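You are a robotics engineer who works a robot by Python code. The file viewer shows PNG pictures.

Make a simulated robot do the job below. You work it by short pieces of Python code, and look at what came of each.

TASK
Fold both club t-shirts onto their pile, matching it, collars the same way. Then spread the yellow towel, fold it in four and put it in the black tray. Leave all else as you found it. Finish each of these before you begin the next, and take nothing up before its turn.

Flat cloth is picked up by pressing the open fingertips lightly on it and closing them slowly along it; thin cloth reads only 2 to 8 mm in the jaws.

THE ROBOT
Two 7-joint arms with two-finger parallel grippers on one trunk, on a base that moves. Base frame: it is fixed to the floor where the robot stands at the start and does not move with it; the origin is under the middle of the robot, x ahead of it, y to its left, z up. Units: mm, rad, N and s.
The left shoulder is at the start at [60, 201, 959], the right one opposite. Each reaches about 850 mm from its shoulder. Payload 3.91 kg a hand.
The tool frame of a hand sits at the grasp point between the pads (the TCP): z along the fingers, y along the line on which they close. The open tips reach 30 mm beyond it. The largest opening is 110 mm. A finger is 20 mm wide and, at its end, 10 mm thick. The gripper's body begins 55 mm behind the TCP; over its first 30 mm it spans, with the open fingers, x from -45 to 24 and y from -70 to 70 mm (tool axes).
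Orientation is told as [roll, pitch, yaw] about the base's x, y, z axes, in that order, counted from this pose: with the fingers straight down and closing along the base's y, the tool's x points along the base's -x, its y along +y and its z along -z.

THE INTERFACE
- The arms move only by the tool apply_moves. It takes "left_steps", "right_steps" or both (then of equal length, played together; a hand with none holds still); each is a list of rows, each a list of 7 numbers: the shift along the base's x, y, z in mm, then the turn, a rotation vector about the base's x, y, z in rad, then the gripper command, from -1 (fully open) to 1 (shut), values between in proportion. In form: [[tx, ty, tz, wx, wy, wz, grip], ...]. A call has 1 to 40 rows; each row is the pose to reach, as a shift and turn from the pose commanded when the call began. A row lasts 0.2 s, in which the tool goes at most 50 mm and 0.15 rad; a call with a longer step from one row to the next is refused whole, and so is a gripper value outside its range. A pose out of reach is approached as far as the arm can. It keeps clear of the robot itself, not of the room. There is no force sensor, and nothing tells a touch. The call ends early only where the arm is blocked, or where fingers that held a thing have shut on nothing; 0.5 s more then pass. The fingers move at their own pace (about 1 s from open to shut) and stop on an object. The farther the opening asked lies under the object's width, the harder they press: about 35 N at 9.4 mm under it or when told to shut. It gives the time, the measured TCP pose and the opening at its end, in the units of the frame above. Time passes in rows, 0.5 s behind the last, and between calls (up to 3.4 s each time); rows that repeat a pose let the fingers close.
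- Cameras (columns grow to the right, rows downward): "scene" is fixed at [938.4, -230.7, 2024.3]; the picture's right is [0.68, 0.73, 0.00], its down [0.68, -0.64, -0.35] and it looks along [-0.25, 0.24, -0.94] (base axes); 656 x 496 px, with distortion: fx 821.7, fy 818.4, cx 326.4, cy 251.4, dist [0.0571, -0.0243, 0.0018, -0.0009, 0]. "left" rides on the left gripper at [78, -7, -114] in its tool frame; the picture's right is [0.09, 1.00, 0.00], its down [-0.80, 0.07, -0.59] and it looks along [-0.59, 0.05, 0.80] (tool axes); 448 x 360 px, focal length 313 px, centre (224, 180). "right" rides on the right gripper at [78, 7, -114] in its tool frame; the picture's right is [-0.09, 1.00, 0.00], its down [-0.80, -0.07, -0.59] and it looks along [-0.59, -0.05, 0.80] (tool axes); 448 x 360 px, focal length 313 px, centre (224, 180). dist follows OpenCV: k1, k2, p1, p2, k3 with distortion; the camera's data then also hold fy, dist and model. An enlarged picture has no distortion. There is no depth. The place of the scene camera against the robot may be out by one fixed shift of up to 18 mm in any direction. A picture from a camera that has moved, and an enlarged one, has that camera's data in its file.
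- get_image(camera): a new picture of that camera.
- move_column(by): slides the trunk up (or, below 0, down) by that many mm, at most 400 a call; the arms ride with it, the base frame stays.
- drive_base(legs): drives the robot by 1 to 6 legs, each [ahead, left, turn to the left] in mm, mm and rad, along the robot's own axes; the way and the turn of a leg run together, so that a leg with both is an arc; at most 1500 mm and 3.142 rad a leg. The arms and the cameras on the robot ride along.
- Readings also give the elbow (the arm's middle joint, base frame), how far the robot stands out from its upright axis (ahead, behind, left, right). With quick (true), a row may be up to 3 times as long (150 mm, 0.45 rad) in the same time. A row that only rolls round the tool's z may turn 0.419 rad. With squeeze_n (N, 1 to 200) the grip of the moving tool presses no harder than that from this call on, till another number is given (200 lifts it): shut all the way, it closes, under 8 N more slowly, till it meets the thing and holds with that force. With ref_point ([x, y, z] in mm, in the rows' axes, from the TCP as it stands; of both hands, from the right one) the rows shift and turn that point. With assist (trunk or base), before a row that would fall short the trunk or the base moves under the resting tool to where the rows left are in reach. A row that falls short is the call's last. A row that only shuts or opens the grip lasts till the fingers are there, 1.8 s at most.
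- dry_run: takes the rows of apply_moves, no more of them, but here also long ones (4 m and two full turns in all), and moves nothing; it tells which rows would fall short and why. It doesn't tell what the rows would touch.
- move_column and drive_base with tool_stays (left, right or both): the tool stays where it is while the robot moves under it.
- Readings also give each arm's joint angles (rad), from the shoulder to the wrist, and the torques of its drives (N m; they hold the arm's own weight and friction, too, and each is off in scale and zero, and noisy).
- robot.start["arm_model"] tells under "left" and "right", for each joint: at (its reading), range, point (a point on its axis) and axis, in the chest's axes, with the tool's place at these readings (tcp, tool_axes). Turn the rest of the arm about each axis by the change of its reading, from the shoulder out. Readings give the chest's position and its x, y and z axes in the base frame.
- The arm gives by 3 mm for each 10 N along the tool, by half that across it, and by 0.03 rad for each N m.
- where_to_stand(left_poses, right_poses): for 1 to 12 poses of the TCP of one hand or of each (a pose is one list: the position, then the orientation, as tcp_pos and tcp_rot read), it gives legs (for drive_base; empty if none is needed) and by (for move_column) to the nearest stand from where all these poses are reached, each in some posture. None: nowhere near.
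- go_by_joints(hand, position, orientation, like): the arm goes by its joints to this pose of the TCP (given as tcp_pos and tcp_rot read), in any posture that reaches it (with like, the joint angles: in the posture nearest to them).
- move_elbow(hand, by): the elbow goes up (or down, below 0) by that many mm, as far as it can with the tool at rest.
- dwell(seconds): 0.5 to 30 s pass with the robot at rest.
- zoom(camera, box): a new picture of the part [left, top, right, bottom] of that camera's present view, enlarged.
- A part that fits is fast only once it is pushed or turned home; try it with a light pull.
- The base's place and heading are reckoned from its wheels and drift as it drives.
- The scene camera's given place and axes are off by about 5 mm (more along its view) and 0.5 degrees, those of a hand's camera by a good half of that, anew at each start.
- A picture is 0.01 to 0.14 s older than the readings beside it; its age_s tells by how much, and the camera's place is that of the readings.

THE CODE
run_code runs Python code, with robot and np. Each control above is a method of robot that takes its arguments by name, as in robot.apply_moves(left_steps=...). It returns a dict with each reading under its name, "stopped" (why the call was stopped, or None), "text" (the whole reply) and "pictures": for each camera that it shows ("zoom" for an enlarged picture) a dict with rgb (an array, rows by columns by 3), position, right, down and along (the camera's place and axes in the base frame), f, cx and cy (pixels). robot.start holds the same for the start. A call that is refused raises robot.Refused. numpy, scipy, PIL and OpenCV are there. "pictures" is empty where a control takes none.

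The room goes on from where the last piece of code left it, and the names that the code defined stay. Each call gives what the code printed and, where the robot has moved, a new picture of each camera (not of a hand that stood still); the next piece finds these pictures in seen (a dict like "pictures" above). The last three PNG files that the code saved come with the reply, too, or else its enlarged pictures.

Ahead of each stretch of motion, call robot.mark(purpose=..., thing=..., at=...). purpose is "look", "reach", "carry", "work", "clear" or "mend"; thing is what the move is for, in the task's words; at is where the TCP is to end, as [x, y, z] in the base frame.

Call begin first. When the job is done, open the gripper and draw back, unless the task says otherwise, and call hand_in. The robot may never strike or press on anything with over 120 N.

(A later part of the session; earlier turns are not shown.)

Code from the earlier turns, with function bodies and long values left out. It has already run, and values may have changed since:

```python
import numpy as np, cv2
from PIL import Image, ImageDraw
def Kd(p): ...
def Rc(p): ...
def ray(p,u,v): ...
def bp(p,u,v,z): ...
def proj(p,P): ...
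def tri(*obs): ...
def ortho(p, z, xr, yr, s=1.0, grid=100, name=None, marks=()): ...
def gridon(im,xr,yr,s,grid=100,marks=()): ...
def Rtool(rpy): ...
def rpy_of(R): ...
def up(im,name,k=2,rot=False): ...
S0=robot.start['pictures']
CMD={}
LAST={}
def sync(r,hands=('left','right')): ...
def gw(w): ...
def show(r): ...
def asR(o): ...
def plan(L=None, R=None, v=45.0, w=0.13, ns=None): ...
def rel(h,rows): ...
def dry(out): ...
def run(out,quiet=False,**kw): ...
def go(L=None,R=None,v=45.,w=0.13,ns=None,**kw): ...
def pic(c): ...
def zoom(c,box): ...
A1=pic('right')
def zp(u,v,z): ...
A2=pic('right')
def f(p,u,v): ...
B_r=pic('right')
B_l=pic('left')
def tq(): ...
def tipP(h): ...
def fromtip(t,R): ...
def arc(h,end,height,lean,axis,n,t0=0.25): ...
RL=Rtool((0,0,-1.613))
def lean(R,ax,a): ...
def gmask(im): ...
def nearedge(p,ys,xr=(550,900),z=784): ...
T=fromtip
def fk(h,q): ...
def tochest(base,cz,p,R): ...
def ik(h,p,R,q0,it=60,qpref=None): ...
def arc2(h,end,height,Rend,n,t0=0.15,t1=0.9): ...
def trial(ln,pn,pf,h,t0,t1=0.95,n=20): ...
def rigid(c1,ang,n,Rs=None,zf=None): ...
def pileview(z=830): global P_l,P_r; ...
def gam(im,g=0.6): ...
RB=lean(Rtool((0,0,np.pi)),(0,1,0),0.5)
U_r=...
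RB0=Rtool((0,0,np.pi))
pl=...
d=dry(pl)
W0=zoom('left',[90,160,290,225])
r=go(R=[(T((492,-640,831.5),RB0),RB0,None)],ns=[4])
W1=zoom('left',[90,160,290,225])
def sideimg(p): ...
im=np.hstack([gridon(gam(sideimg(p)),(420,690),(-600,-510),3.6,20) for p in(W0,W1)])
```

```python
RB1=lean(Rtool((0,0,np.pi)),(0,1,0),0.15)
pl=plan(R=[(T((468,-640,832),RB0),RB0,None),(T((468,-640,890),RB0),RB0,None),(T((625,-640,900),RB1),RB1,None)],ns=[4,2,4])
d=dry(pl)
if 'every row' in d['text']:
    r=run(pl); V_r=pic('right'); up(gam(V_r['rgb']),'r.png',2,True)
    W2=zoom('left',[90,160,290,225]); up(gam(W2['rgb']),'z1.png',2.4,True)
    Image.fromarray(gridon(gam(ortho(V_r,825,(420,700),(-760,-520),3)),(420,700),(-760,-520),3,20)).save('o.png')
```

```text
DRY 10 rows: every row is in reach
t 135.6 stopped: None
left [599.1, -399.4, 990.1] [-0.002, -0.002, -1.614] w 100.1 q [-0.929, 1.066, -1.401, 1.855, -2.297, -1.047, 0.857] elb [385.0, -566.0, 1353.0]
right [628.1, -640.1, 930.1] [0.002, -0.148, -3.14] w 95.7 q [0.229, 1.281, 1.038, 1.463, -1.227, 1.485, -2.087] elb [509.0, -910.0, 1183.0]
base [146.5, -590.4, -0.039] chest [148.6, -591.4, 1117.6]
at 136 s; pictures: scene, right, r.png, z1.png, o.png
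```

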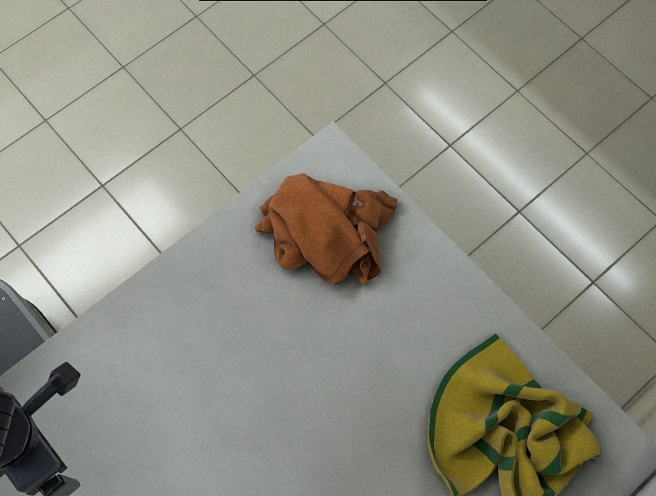

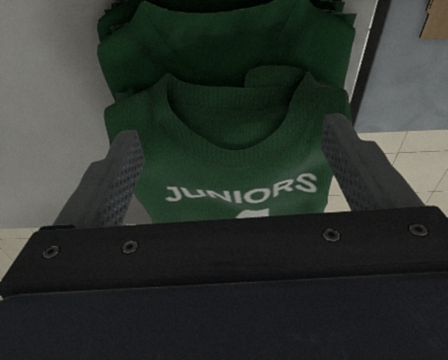

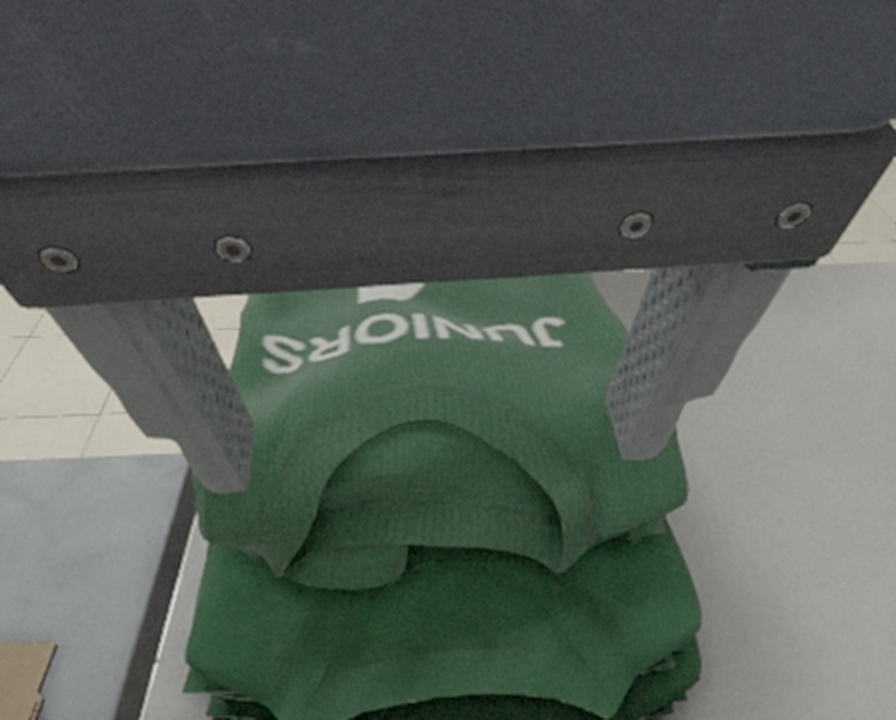

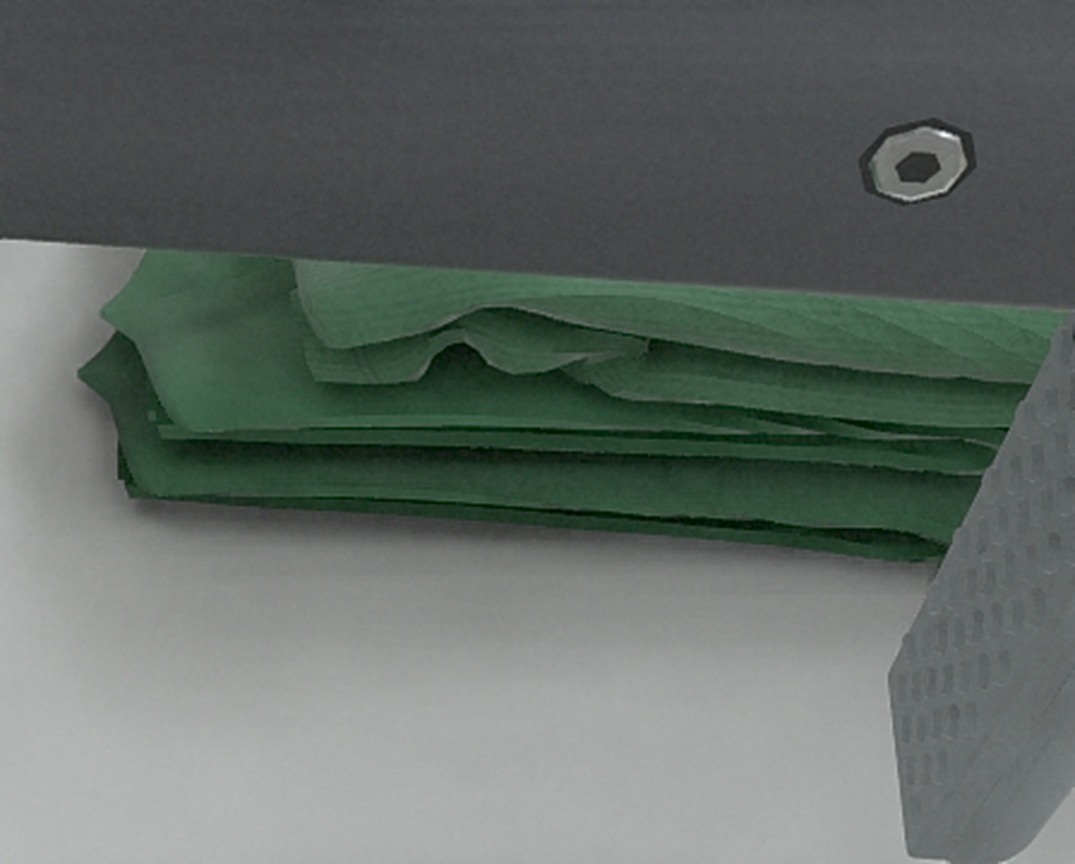

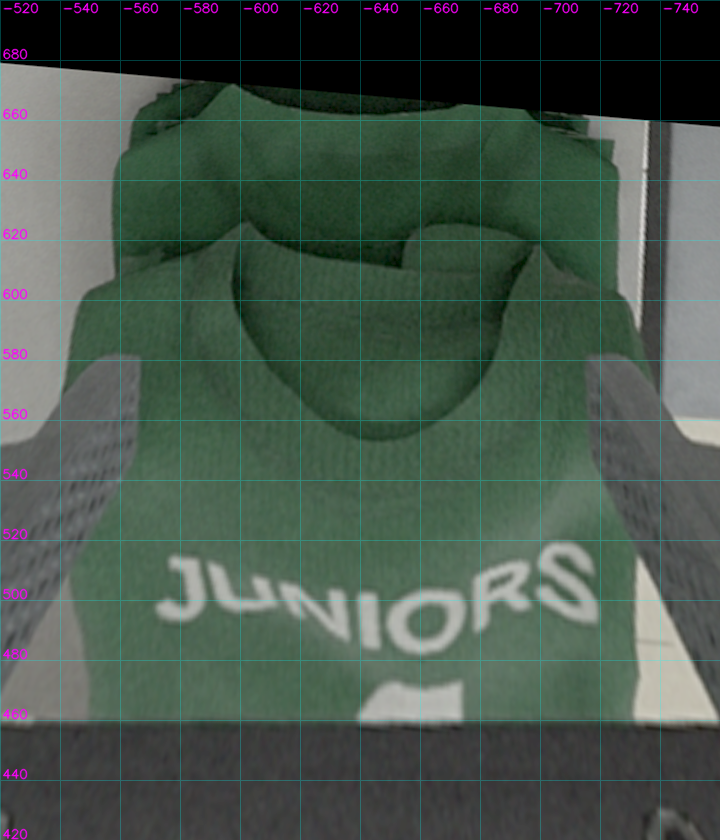

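```python
robot.mark(purpose='mend',thing='folded green club t-shirt',at=[638,-641,853])
pl=plan(R=[(T((600,-641,850),RB0),RB0,-1),(T((600,-641,824),RB0),RB0,None)],ns=[3,4])
d=dry(pl)
r=run(pl); print({h:(np.array(LAST[h+'_tcp_pos'])-CMD[h][0]).round(1) for h in CMD})
V_r=pic('right'); up(gam(V_r['rgb']),'r.png',2,True)
W3=zoom('left',[90,160,290,225]); up(gam(W3['rgb']),'z1.png',2.4,True)
```

```text
DRY 7 rows: every row is in reach
t 137.4 stopped: None
left [598.8, -399.3, 990.0] [0.0, -0.002, -1.614] w 100.1 q [-0.927, 1.068, -1.401, 1.854, -2.297, -1.049, 0.859] elb [385.0, -566.0, 1352.0]
right [598.8, -640.8, 861.8] [0.01, 0.0, -3.142] w 109.7 q [0.276, 1.318, 0.922, 1.689, -1.461, 1.258, -1.878] elb [508.0, -921.0, 1166.0]
base [146.5, -590.4, -0.039] chest [147.5, -591.3, 1117.0]
{'left': array([-1.2,  0.7,  0. ]), 'right': array([-1.2,  0.2,  7.8])}
at 137 s; pictures: scene, right, r.png, z1.png
```

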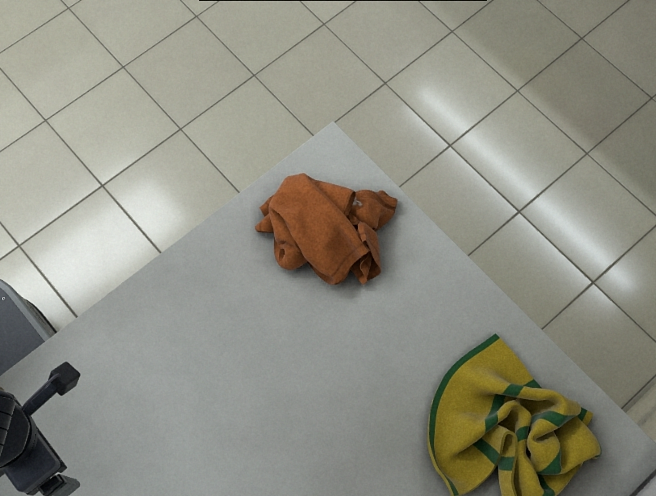

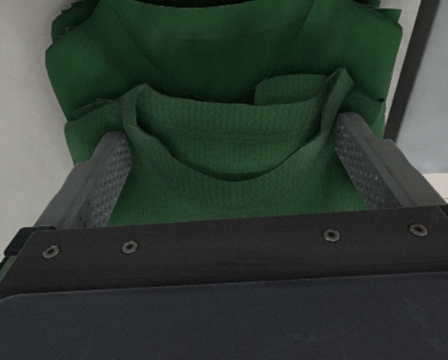

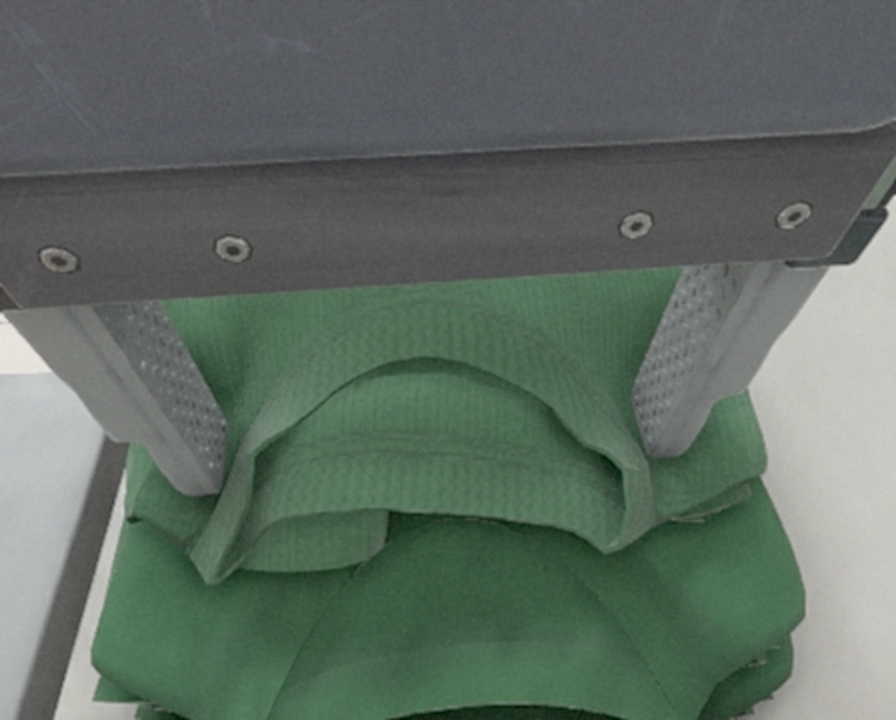

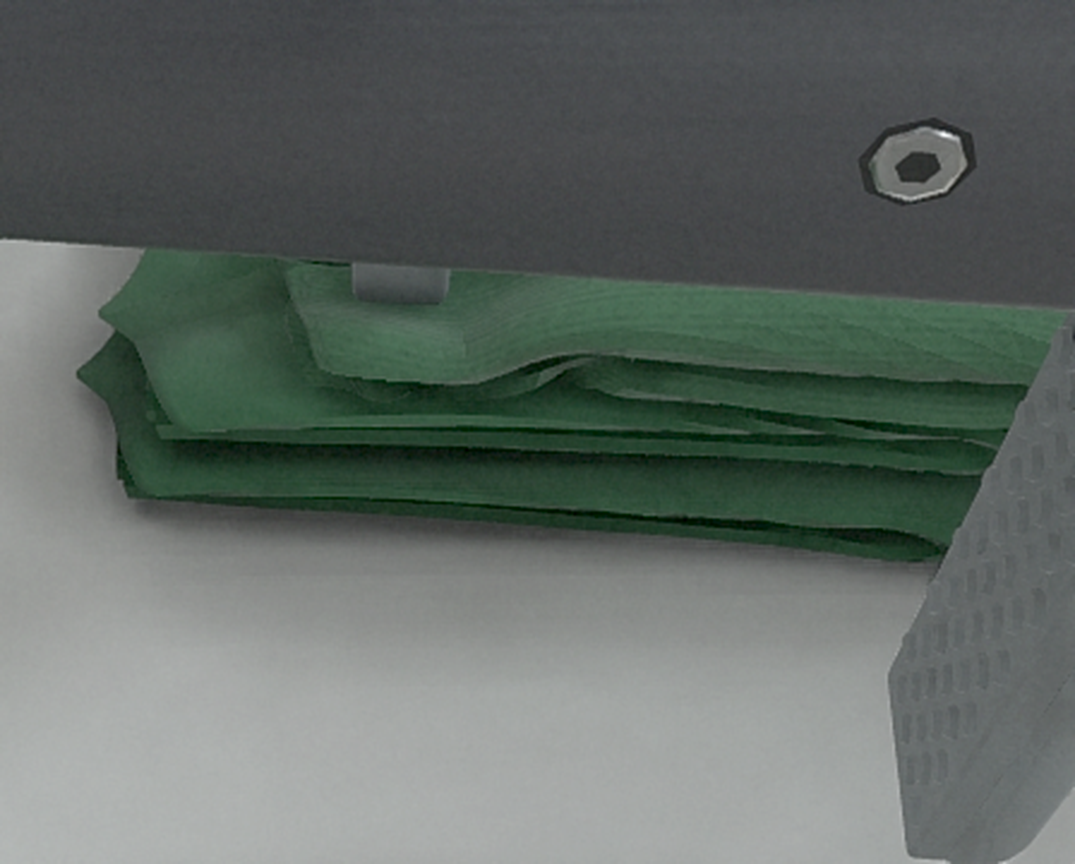

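```python
r=go(R=[(T((601,-641,830),RB0),RB0,None),(T((622,-641,828.5),RB0),RB0,None)],ns=[1,5])
print({h:(np.array(LAST[h+'_tcp_pos'])-CMD[h][0]).round(1) for h in CMD})
V_r=pic('right'); up(gam(V_r['rgb']),'r.png',2,True)
W4=zoom('left',[90,160,290,225]); up(gam(W4['rgb']),'z1.png',2.4,True)
```

```text
t 138.9 stopped: None
left [599.4, -399.5, 990.1] [-0.002, -0.002, -1.614] w 100.1 q [-0.927, 1.068, -1.401, 1.854, -2.297, -1.047, 0.857] elb [385.0, -566.0, 1352.0]
right [620.2, -641.0, 860.3] [-0.003, -0.002, -3.136] w 109.7 q [0.279, 1.346, 0.937, 1.611, -1.457, 1.269, -1.951] elb [509.0, -919.0, 1158.0]
base [146.5, -590.4, -0.039] chest [148.5, -591.5, 1117.9]
{'left': array([-0.6,  0.5,  0.1]), 'right': array([-1.8,  0. ,  1.8])}
at 139 s; pictures: scene, right, r.png, z1.png
```

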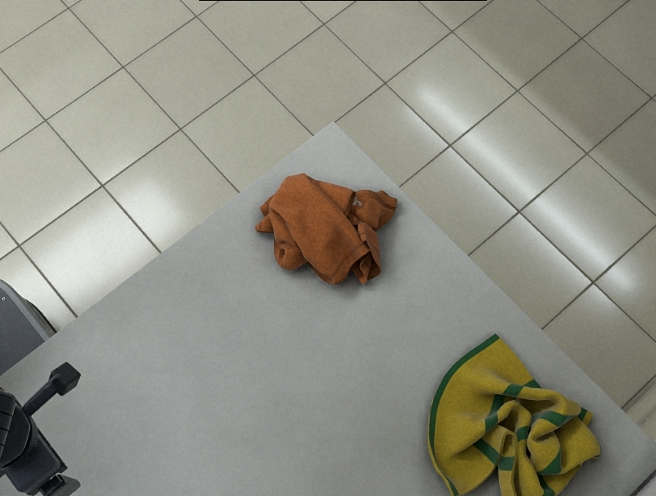

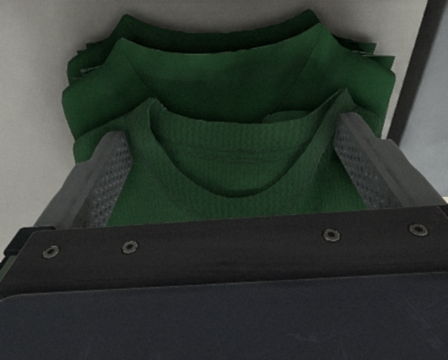

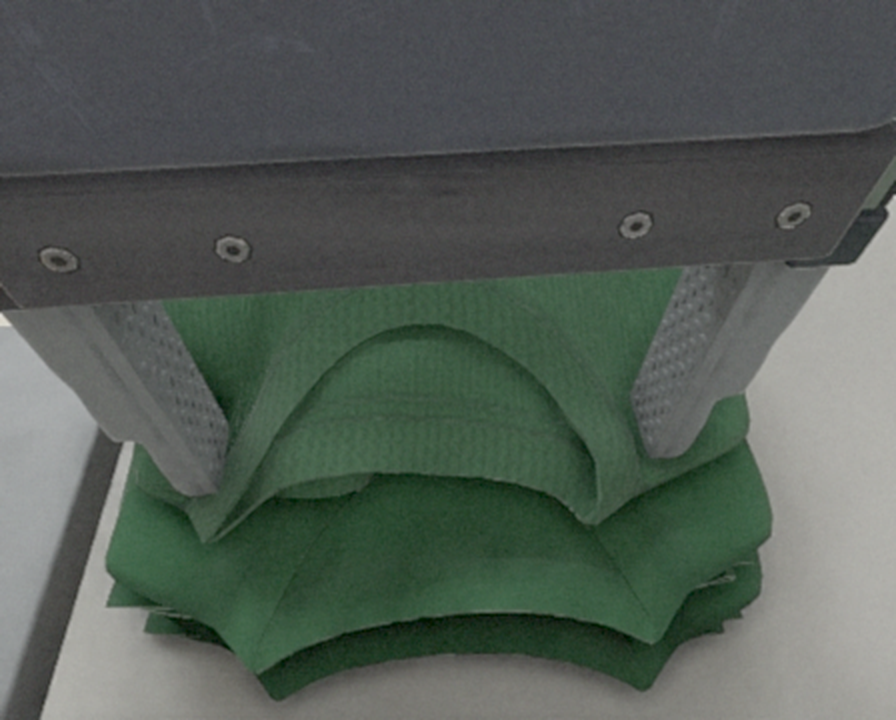

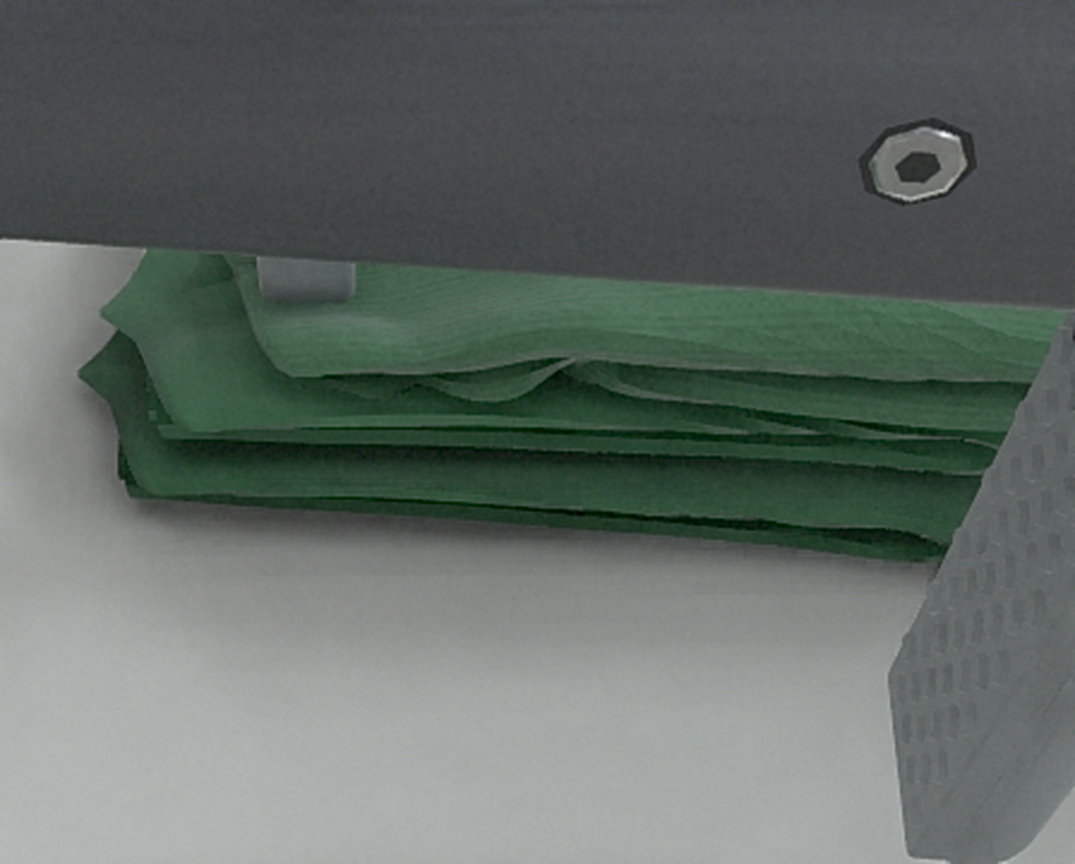

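```python
pl=plan(R=[(T((618,-641,860),RB0),RB0,None),(T((575,-641,862),RB0),RB0,None),(T((575,-641,833),RB0),RB0,None),(T((600,-641,831.5),RB0),RB0,None),(T((626,-641,829),RB0),RB0,None)],ns=[1,2,3,4,4])
r=run(pl)
print({h:(np.array(LAST[h+'_tcp_pos'])-CMD[h][0]).round(1) for h in CMD})
V_r=pic('right'); up(gam(V_r['rgb']),'r.png',2,True)
W5=zoom('left',[70,160,290,225]); up(gam(W5['rgb']),'z1.png',2.4,True)
```

```text
t 146.0 stopped: None
left [599.1, -399.3, 990.1] [0.0, -0.002, -1.614] w 100.1 q [-0.927, 1.066, -1.401, 1.852, -2.299, -1.049, 0.859] elb [385.0, -566.0, 1352.0]
right [623.2, -640.6, 862.6] [0.002, -0.003, -3.138] w 109.7 q [0.269, 1.339, 0.934, 1.595, -1.443, 1.274, -1.96] elb [510.0, -916.0, 1160.0]
base [146.5, -590.4, -0.039] chest [147.9, -591.4, 1117.0]
{'left': array([-0.9,  0.7,  0.1]), 'right': array([-2.8,  0.4,  3.6])}
at 146 s; pictures: scene, right, r.png, z1.png
```

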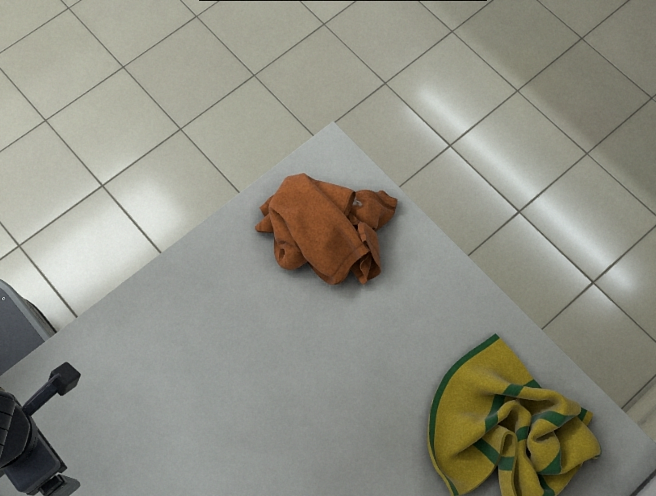

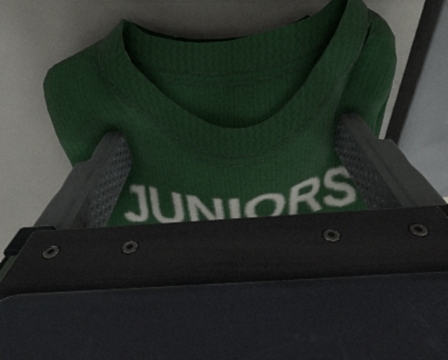

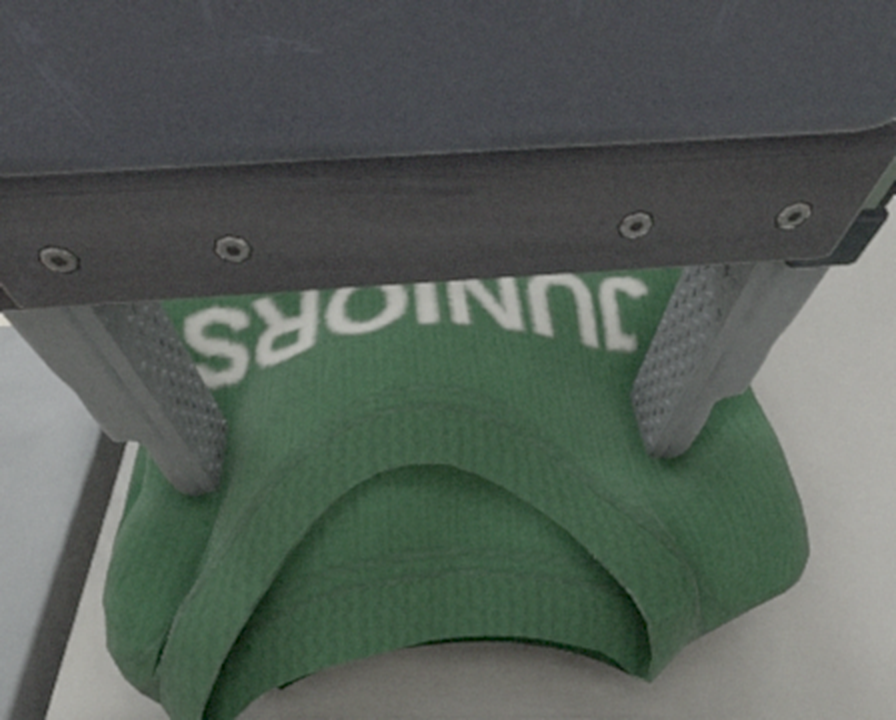

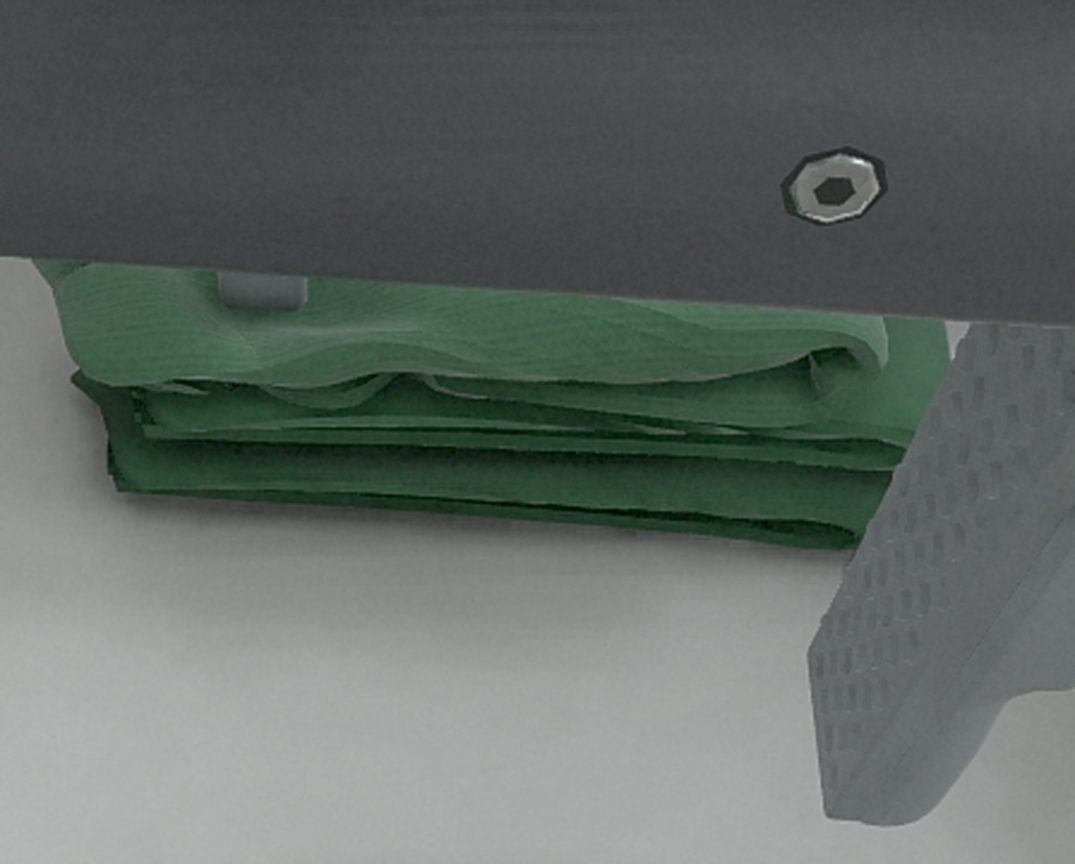

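```python
pl=plan(R=[(T((622,-641,865),RB0),RB0,None),(T((560,-641,930),RB0),RB0,None)],ns=[2,3])
r=run(pl)
V_r=pic('right'); up(gam(V_r['rgb']),'r.png',2,True)
W6=zoom('left',[70,160,290,225]); up(gam(W6['rgb']),'z1.png',2.4,True)
a=gridon(gam(ortho(V_r,835,(420,700),(-760,-520),3)),(420,700),(-760,-520),3,20); b=gridon(gam(ortho(W6,828,(420,700),(-620,-500),3)),(420,700),(-620,-500),3,20)
Image.fromarray(np.hstack([b,a])).save('o.png')
```

```text
t 151.9 stopped: None
left [599.4, -399.4, 990.0] [-0.002, -0.002, -1.614] w 100.1 q [-0.927, 1.066, -1.401, 1.855, -2.297, -1.047, 0.857] elb [385.0, -566.0, 1352.0]
right [559.4, -641.1, 959.8] [0.0, 0.002, -3.14] w 109.7 q [0.283, 1.114, 1.089, 1.843, -1.279, 1.367, -1.815] elb [483.0, -937.0, 1229.0]
base [146.5, -590.4, -0.039] chest [148.6, -591.4, 1117.8]
at 152 s; pictures: scene, right, r.png, z1.png, o.png
```

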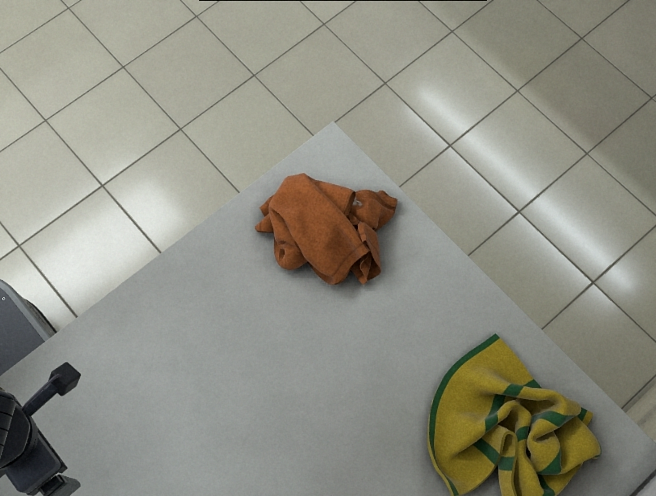

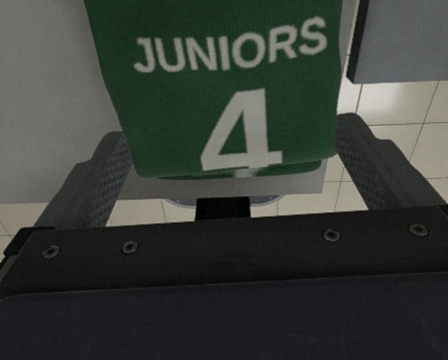

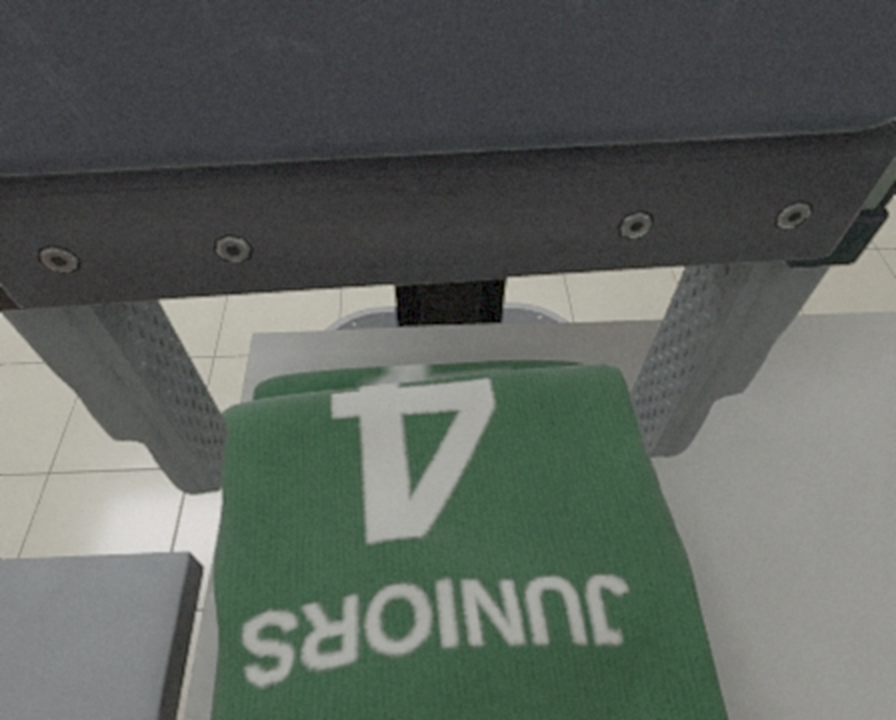

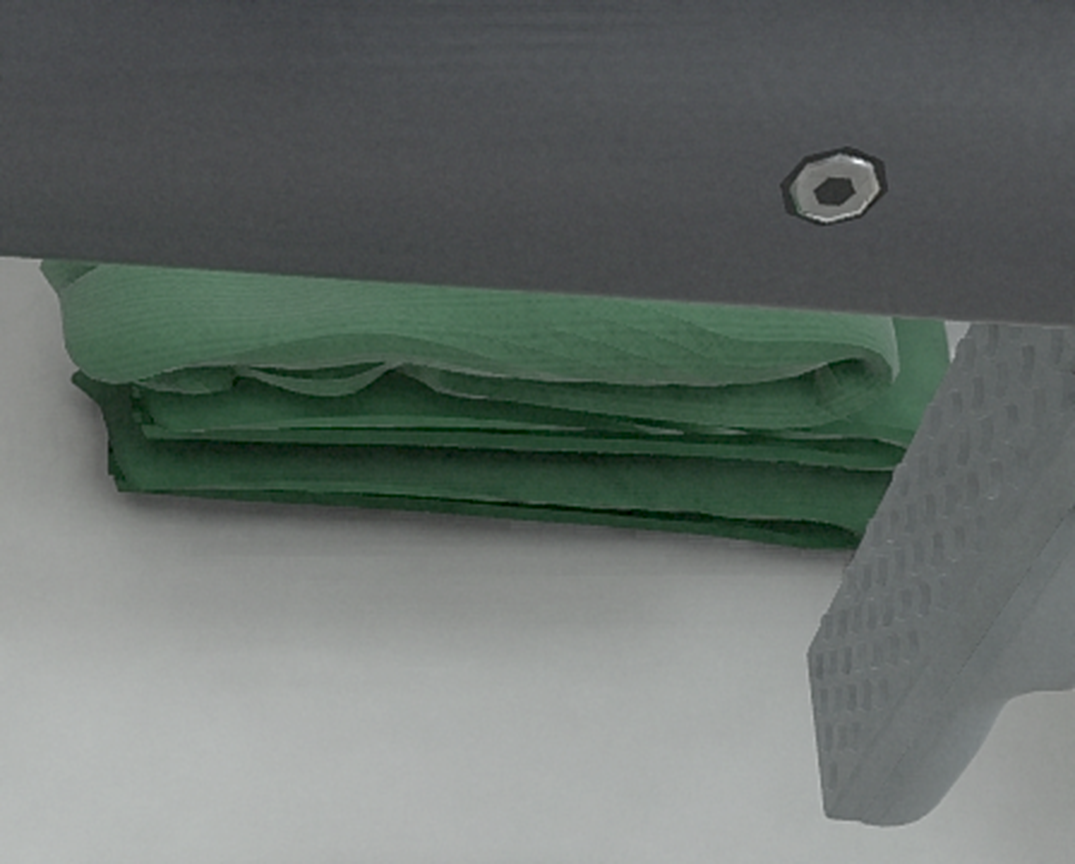

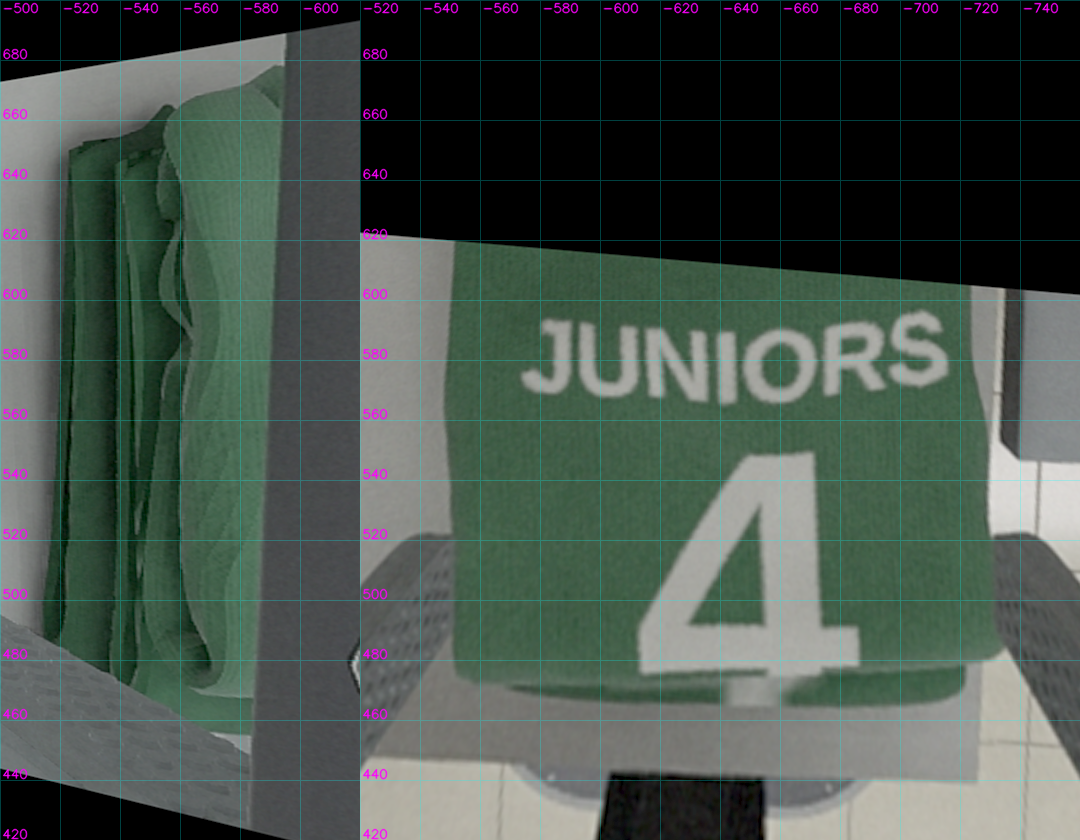

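```python
pl=plan(R=[(T((525,-641,865),RB0),RB0,None),(T((525,-641,831),RB0),RB0,None),(T((499,-641,831),RB0),RB0,None),(T((499,-641,865),RB0),RB0,None),(T((590,-641,965),RB0),RB0,None)],ns=[2,3,6,2,3])
r=run(pl)
V_r=pic('right'); up(gam(V_r['rgb']),'r.png',2,True)
W6=zoom('left',[70,160,290,225]); up(gam(W6['rgb']),'z1.png',2.4,True)
a=gridon(gam(ortho(V_r,835,(420,700),(-760,-520),3)),(420,700),(-760,-520),3,20); b=gridon(gam(ortho(W6,828,(420,700),(-620,-500),3)),(420,700),(-620,-500),3,20)
Image.fromarray(np.hstack([b,a])).save('o.png')
```

```text
t 155.9 stopped: None
left [599.3, -399.4, 990.0] [-0.002, -0.002, -1.614] w 100.1 q [-0.927, 1.066, -1.401, 1.855, -2.297, -1.047, 0.857] elb [385.0, -566.0, 1352.0]
right [589.0, -640.6, 995.4] [-0.002, 0.0, -3.138] w 109.7 q [0.257, 1.086, 1.129, 1.712, -1.215, 1.447, -1.918] elb [482.0, -932.0, 1240.0]
base [146.5, -590.4, -0.039] chest [148.6, -591.5, 1117.6]
at 156 s; pictures: scene, right, r.png, z1.png, o.png
```

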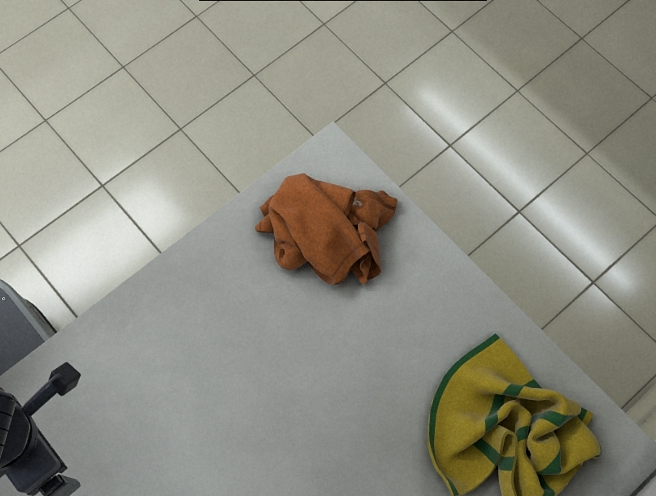

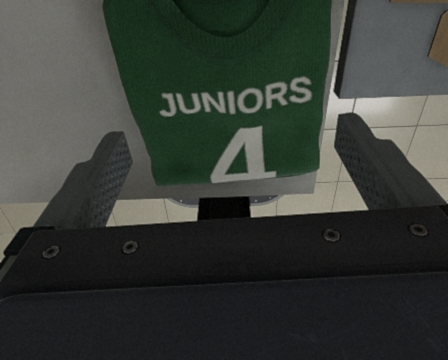

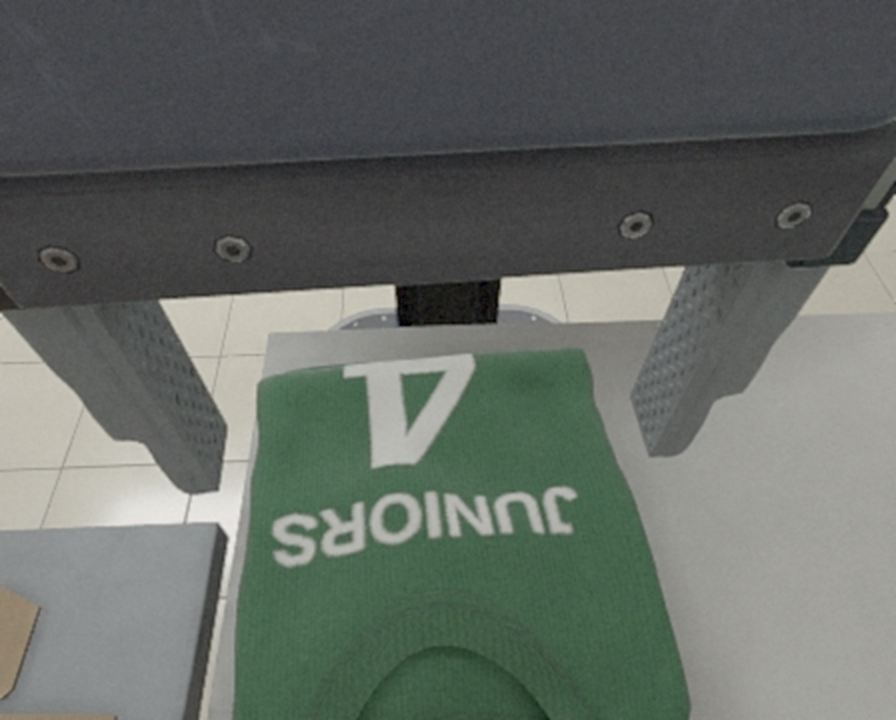

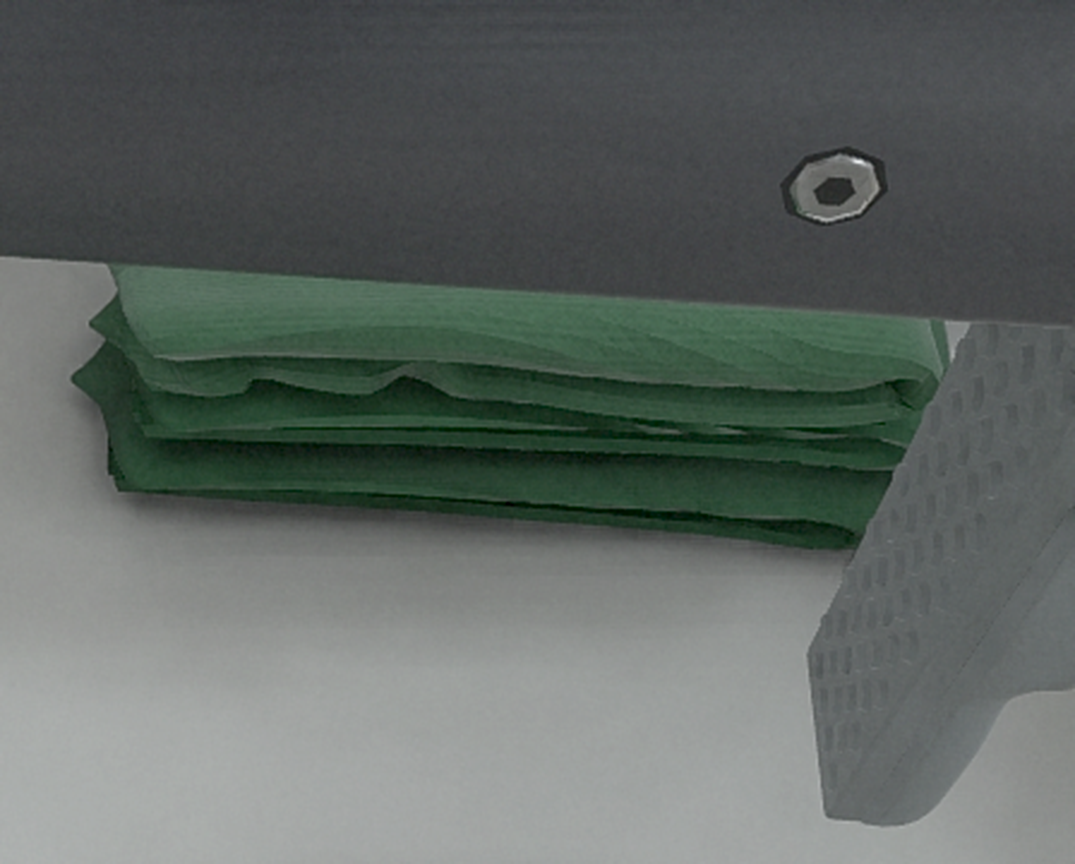

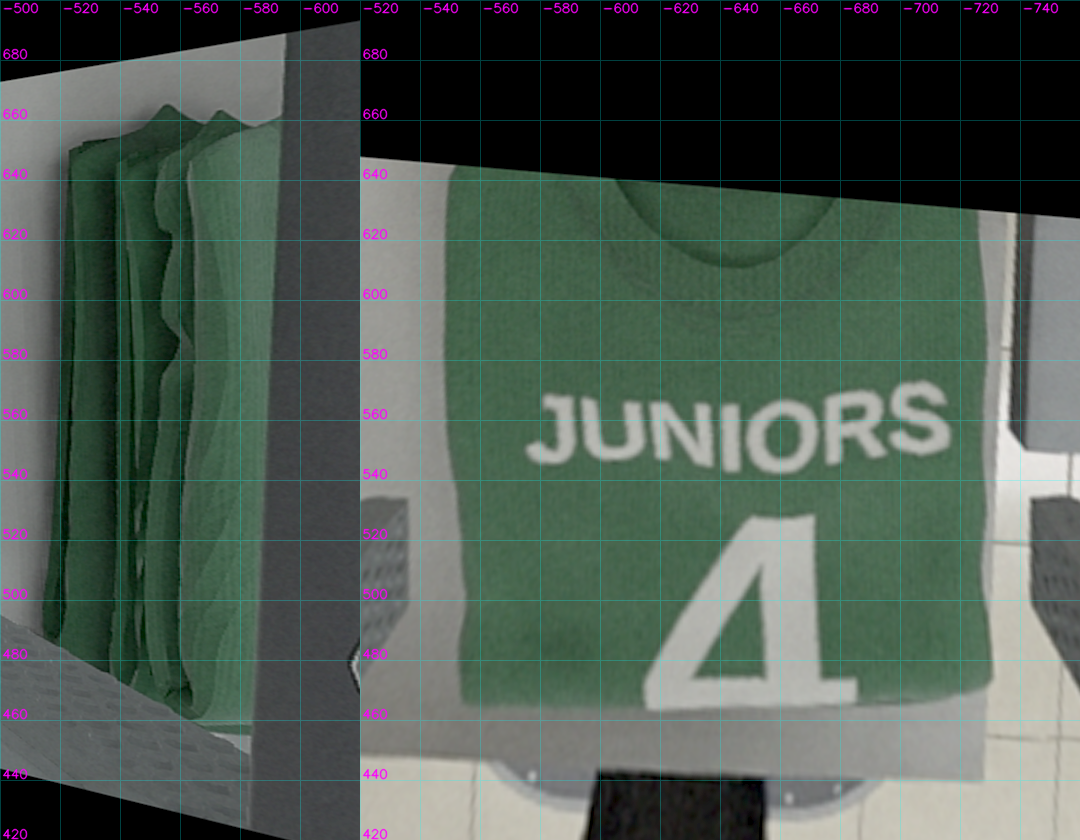

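```python
up(zoom('scene',[335,175,410,232])['rgb'],'z1.png',1.6)
up(zoom('scene',[440,345,560,436])['rgb'],'z2.png',1.6)
ims=[A1,A2,B_r,U_r,S0['left'],B_l]
Image.fromarray(np.vstack([np.hstack([gam(p['rgb'],0.8)[::-1,::-1] for p in ims[:3]]),np.hstack([gam(p['rgb'],0.8)[::-1,::-1] for p in ims[3:]])])).save('z3.png')
```

```text
at 156 s; pictures: z1.png, z2.png, z3.png
```

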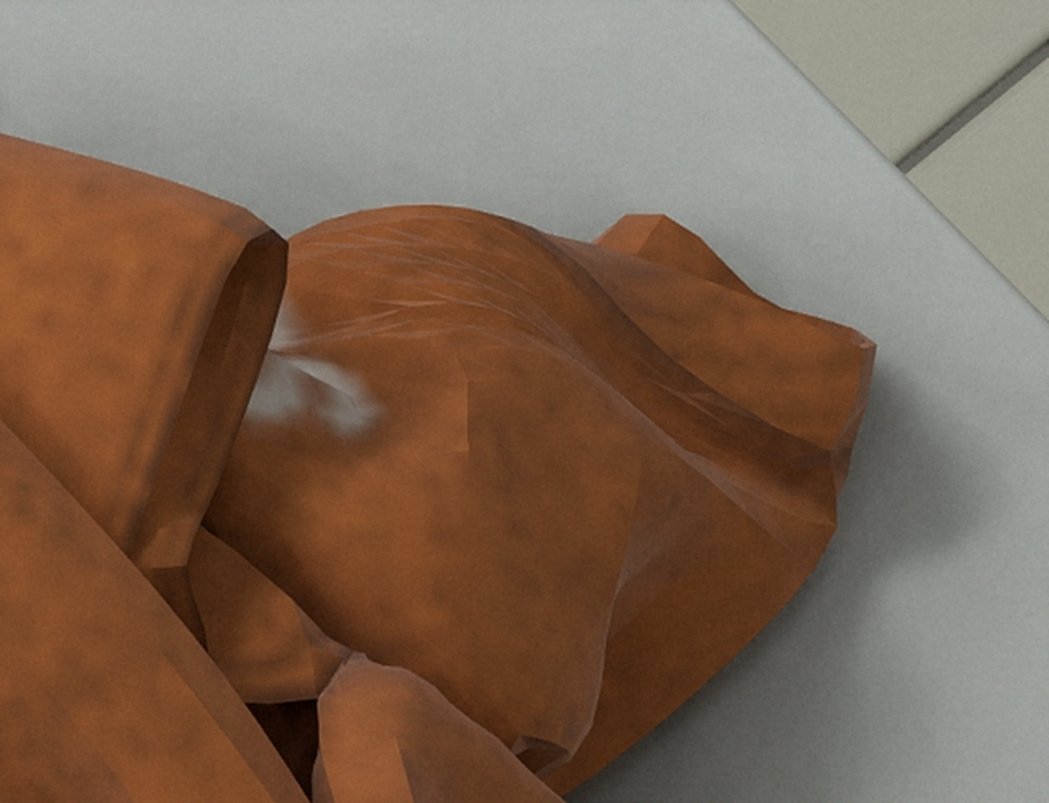

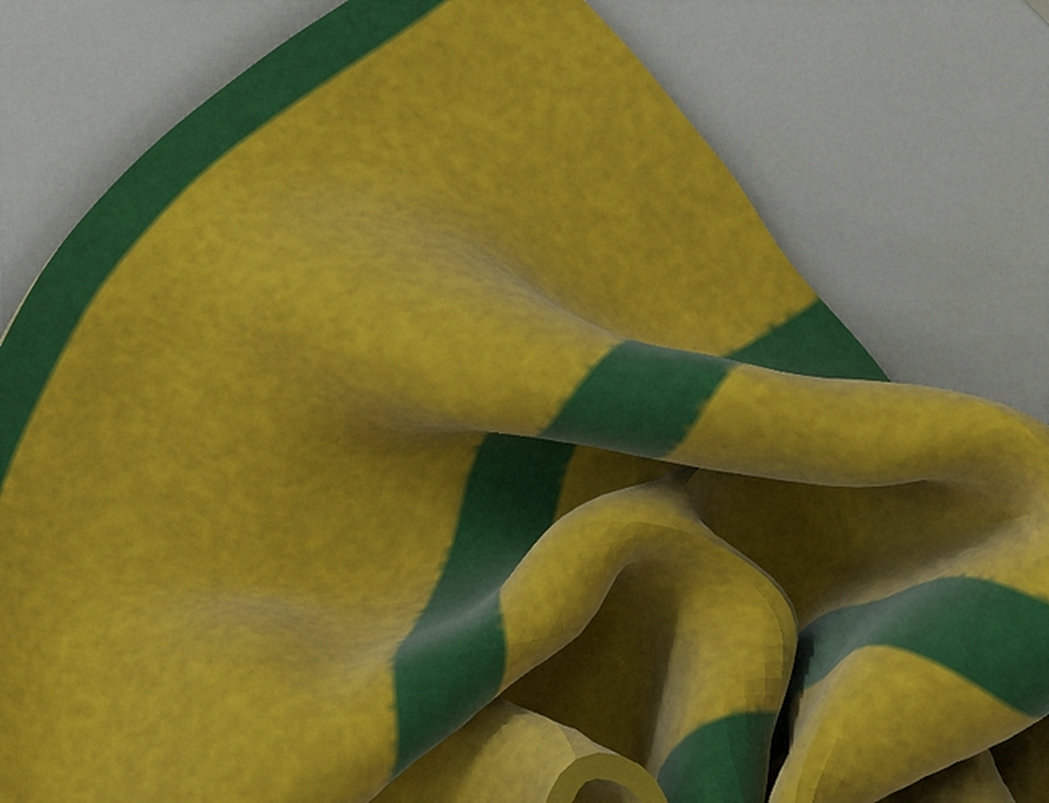

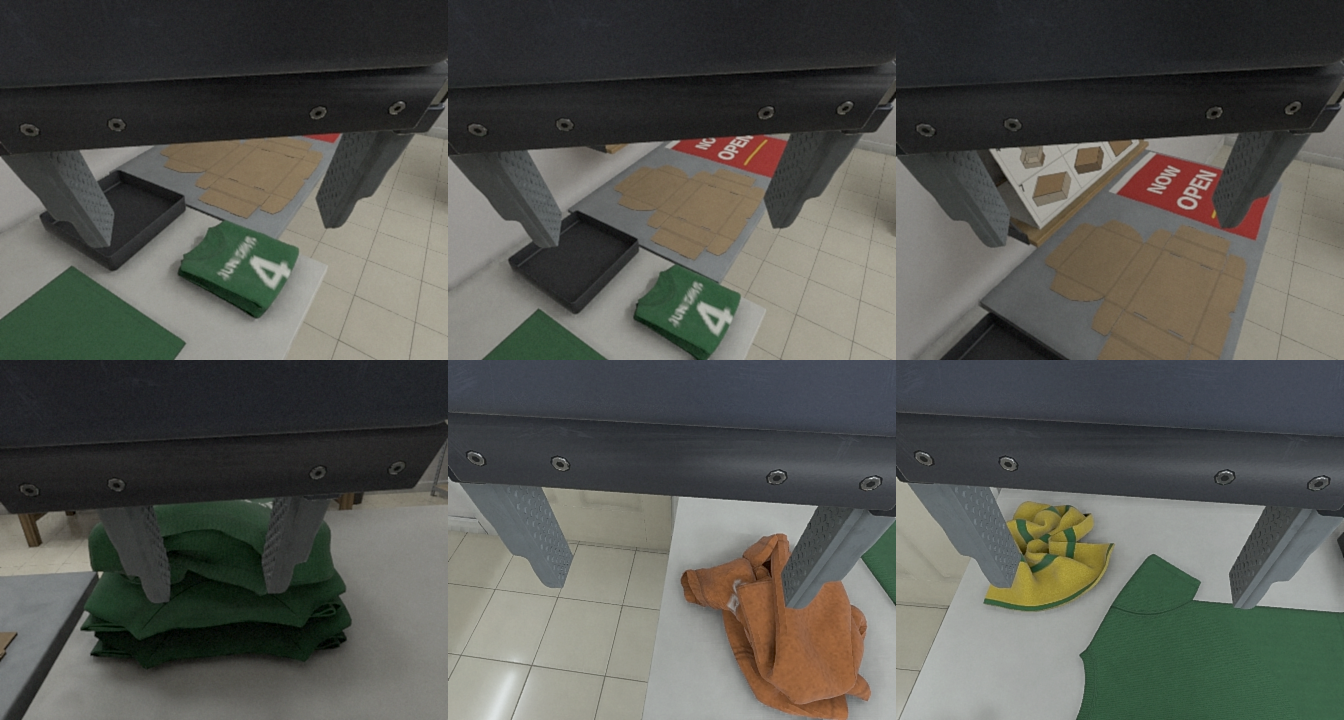

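```python
robot.mark(purpose='reach',thing='second club t-shirt',at=[570,220,990])
r=robot.drive_base(legs=[[-55,618,0]]); show(r); sync(r)
X_l=pic('left');X_r=pic('right')
up(X_l['rgb'],'l.png',2,True);up(X_r['rgb'],'r.png',2,True)
```

```text
t 159.5 stopped: None
left [567.6, 217.7, 990.3] [-0.002, -0.002, -1.611] w 100.1 q [-0.927, 1.066, -1.401, 1.854, -2.297, -1.049, 0.859] elb [354.0, 51.0, 1352.0]
right [558.1, -23.8, 995.0] [-0.002, 0.0, -3.135] w 109.7 q [0.257, 1.086, 1.129, 1.712, -1.216, 1.447, -1.918] elb [452.0, -315.0, 1240.0]
base [113.4, 24.5, -0.034] chest [117.3, 23.7, 1117.6]
at 159 s; pictures: scene, right, left, l.png, r.png
```

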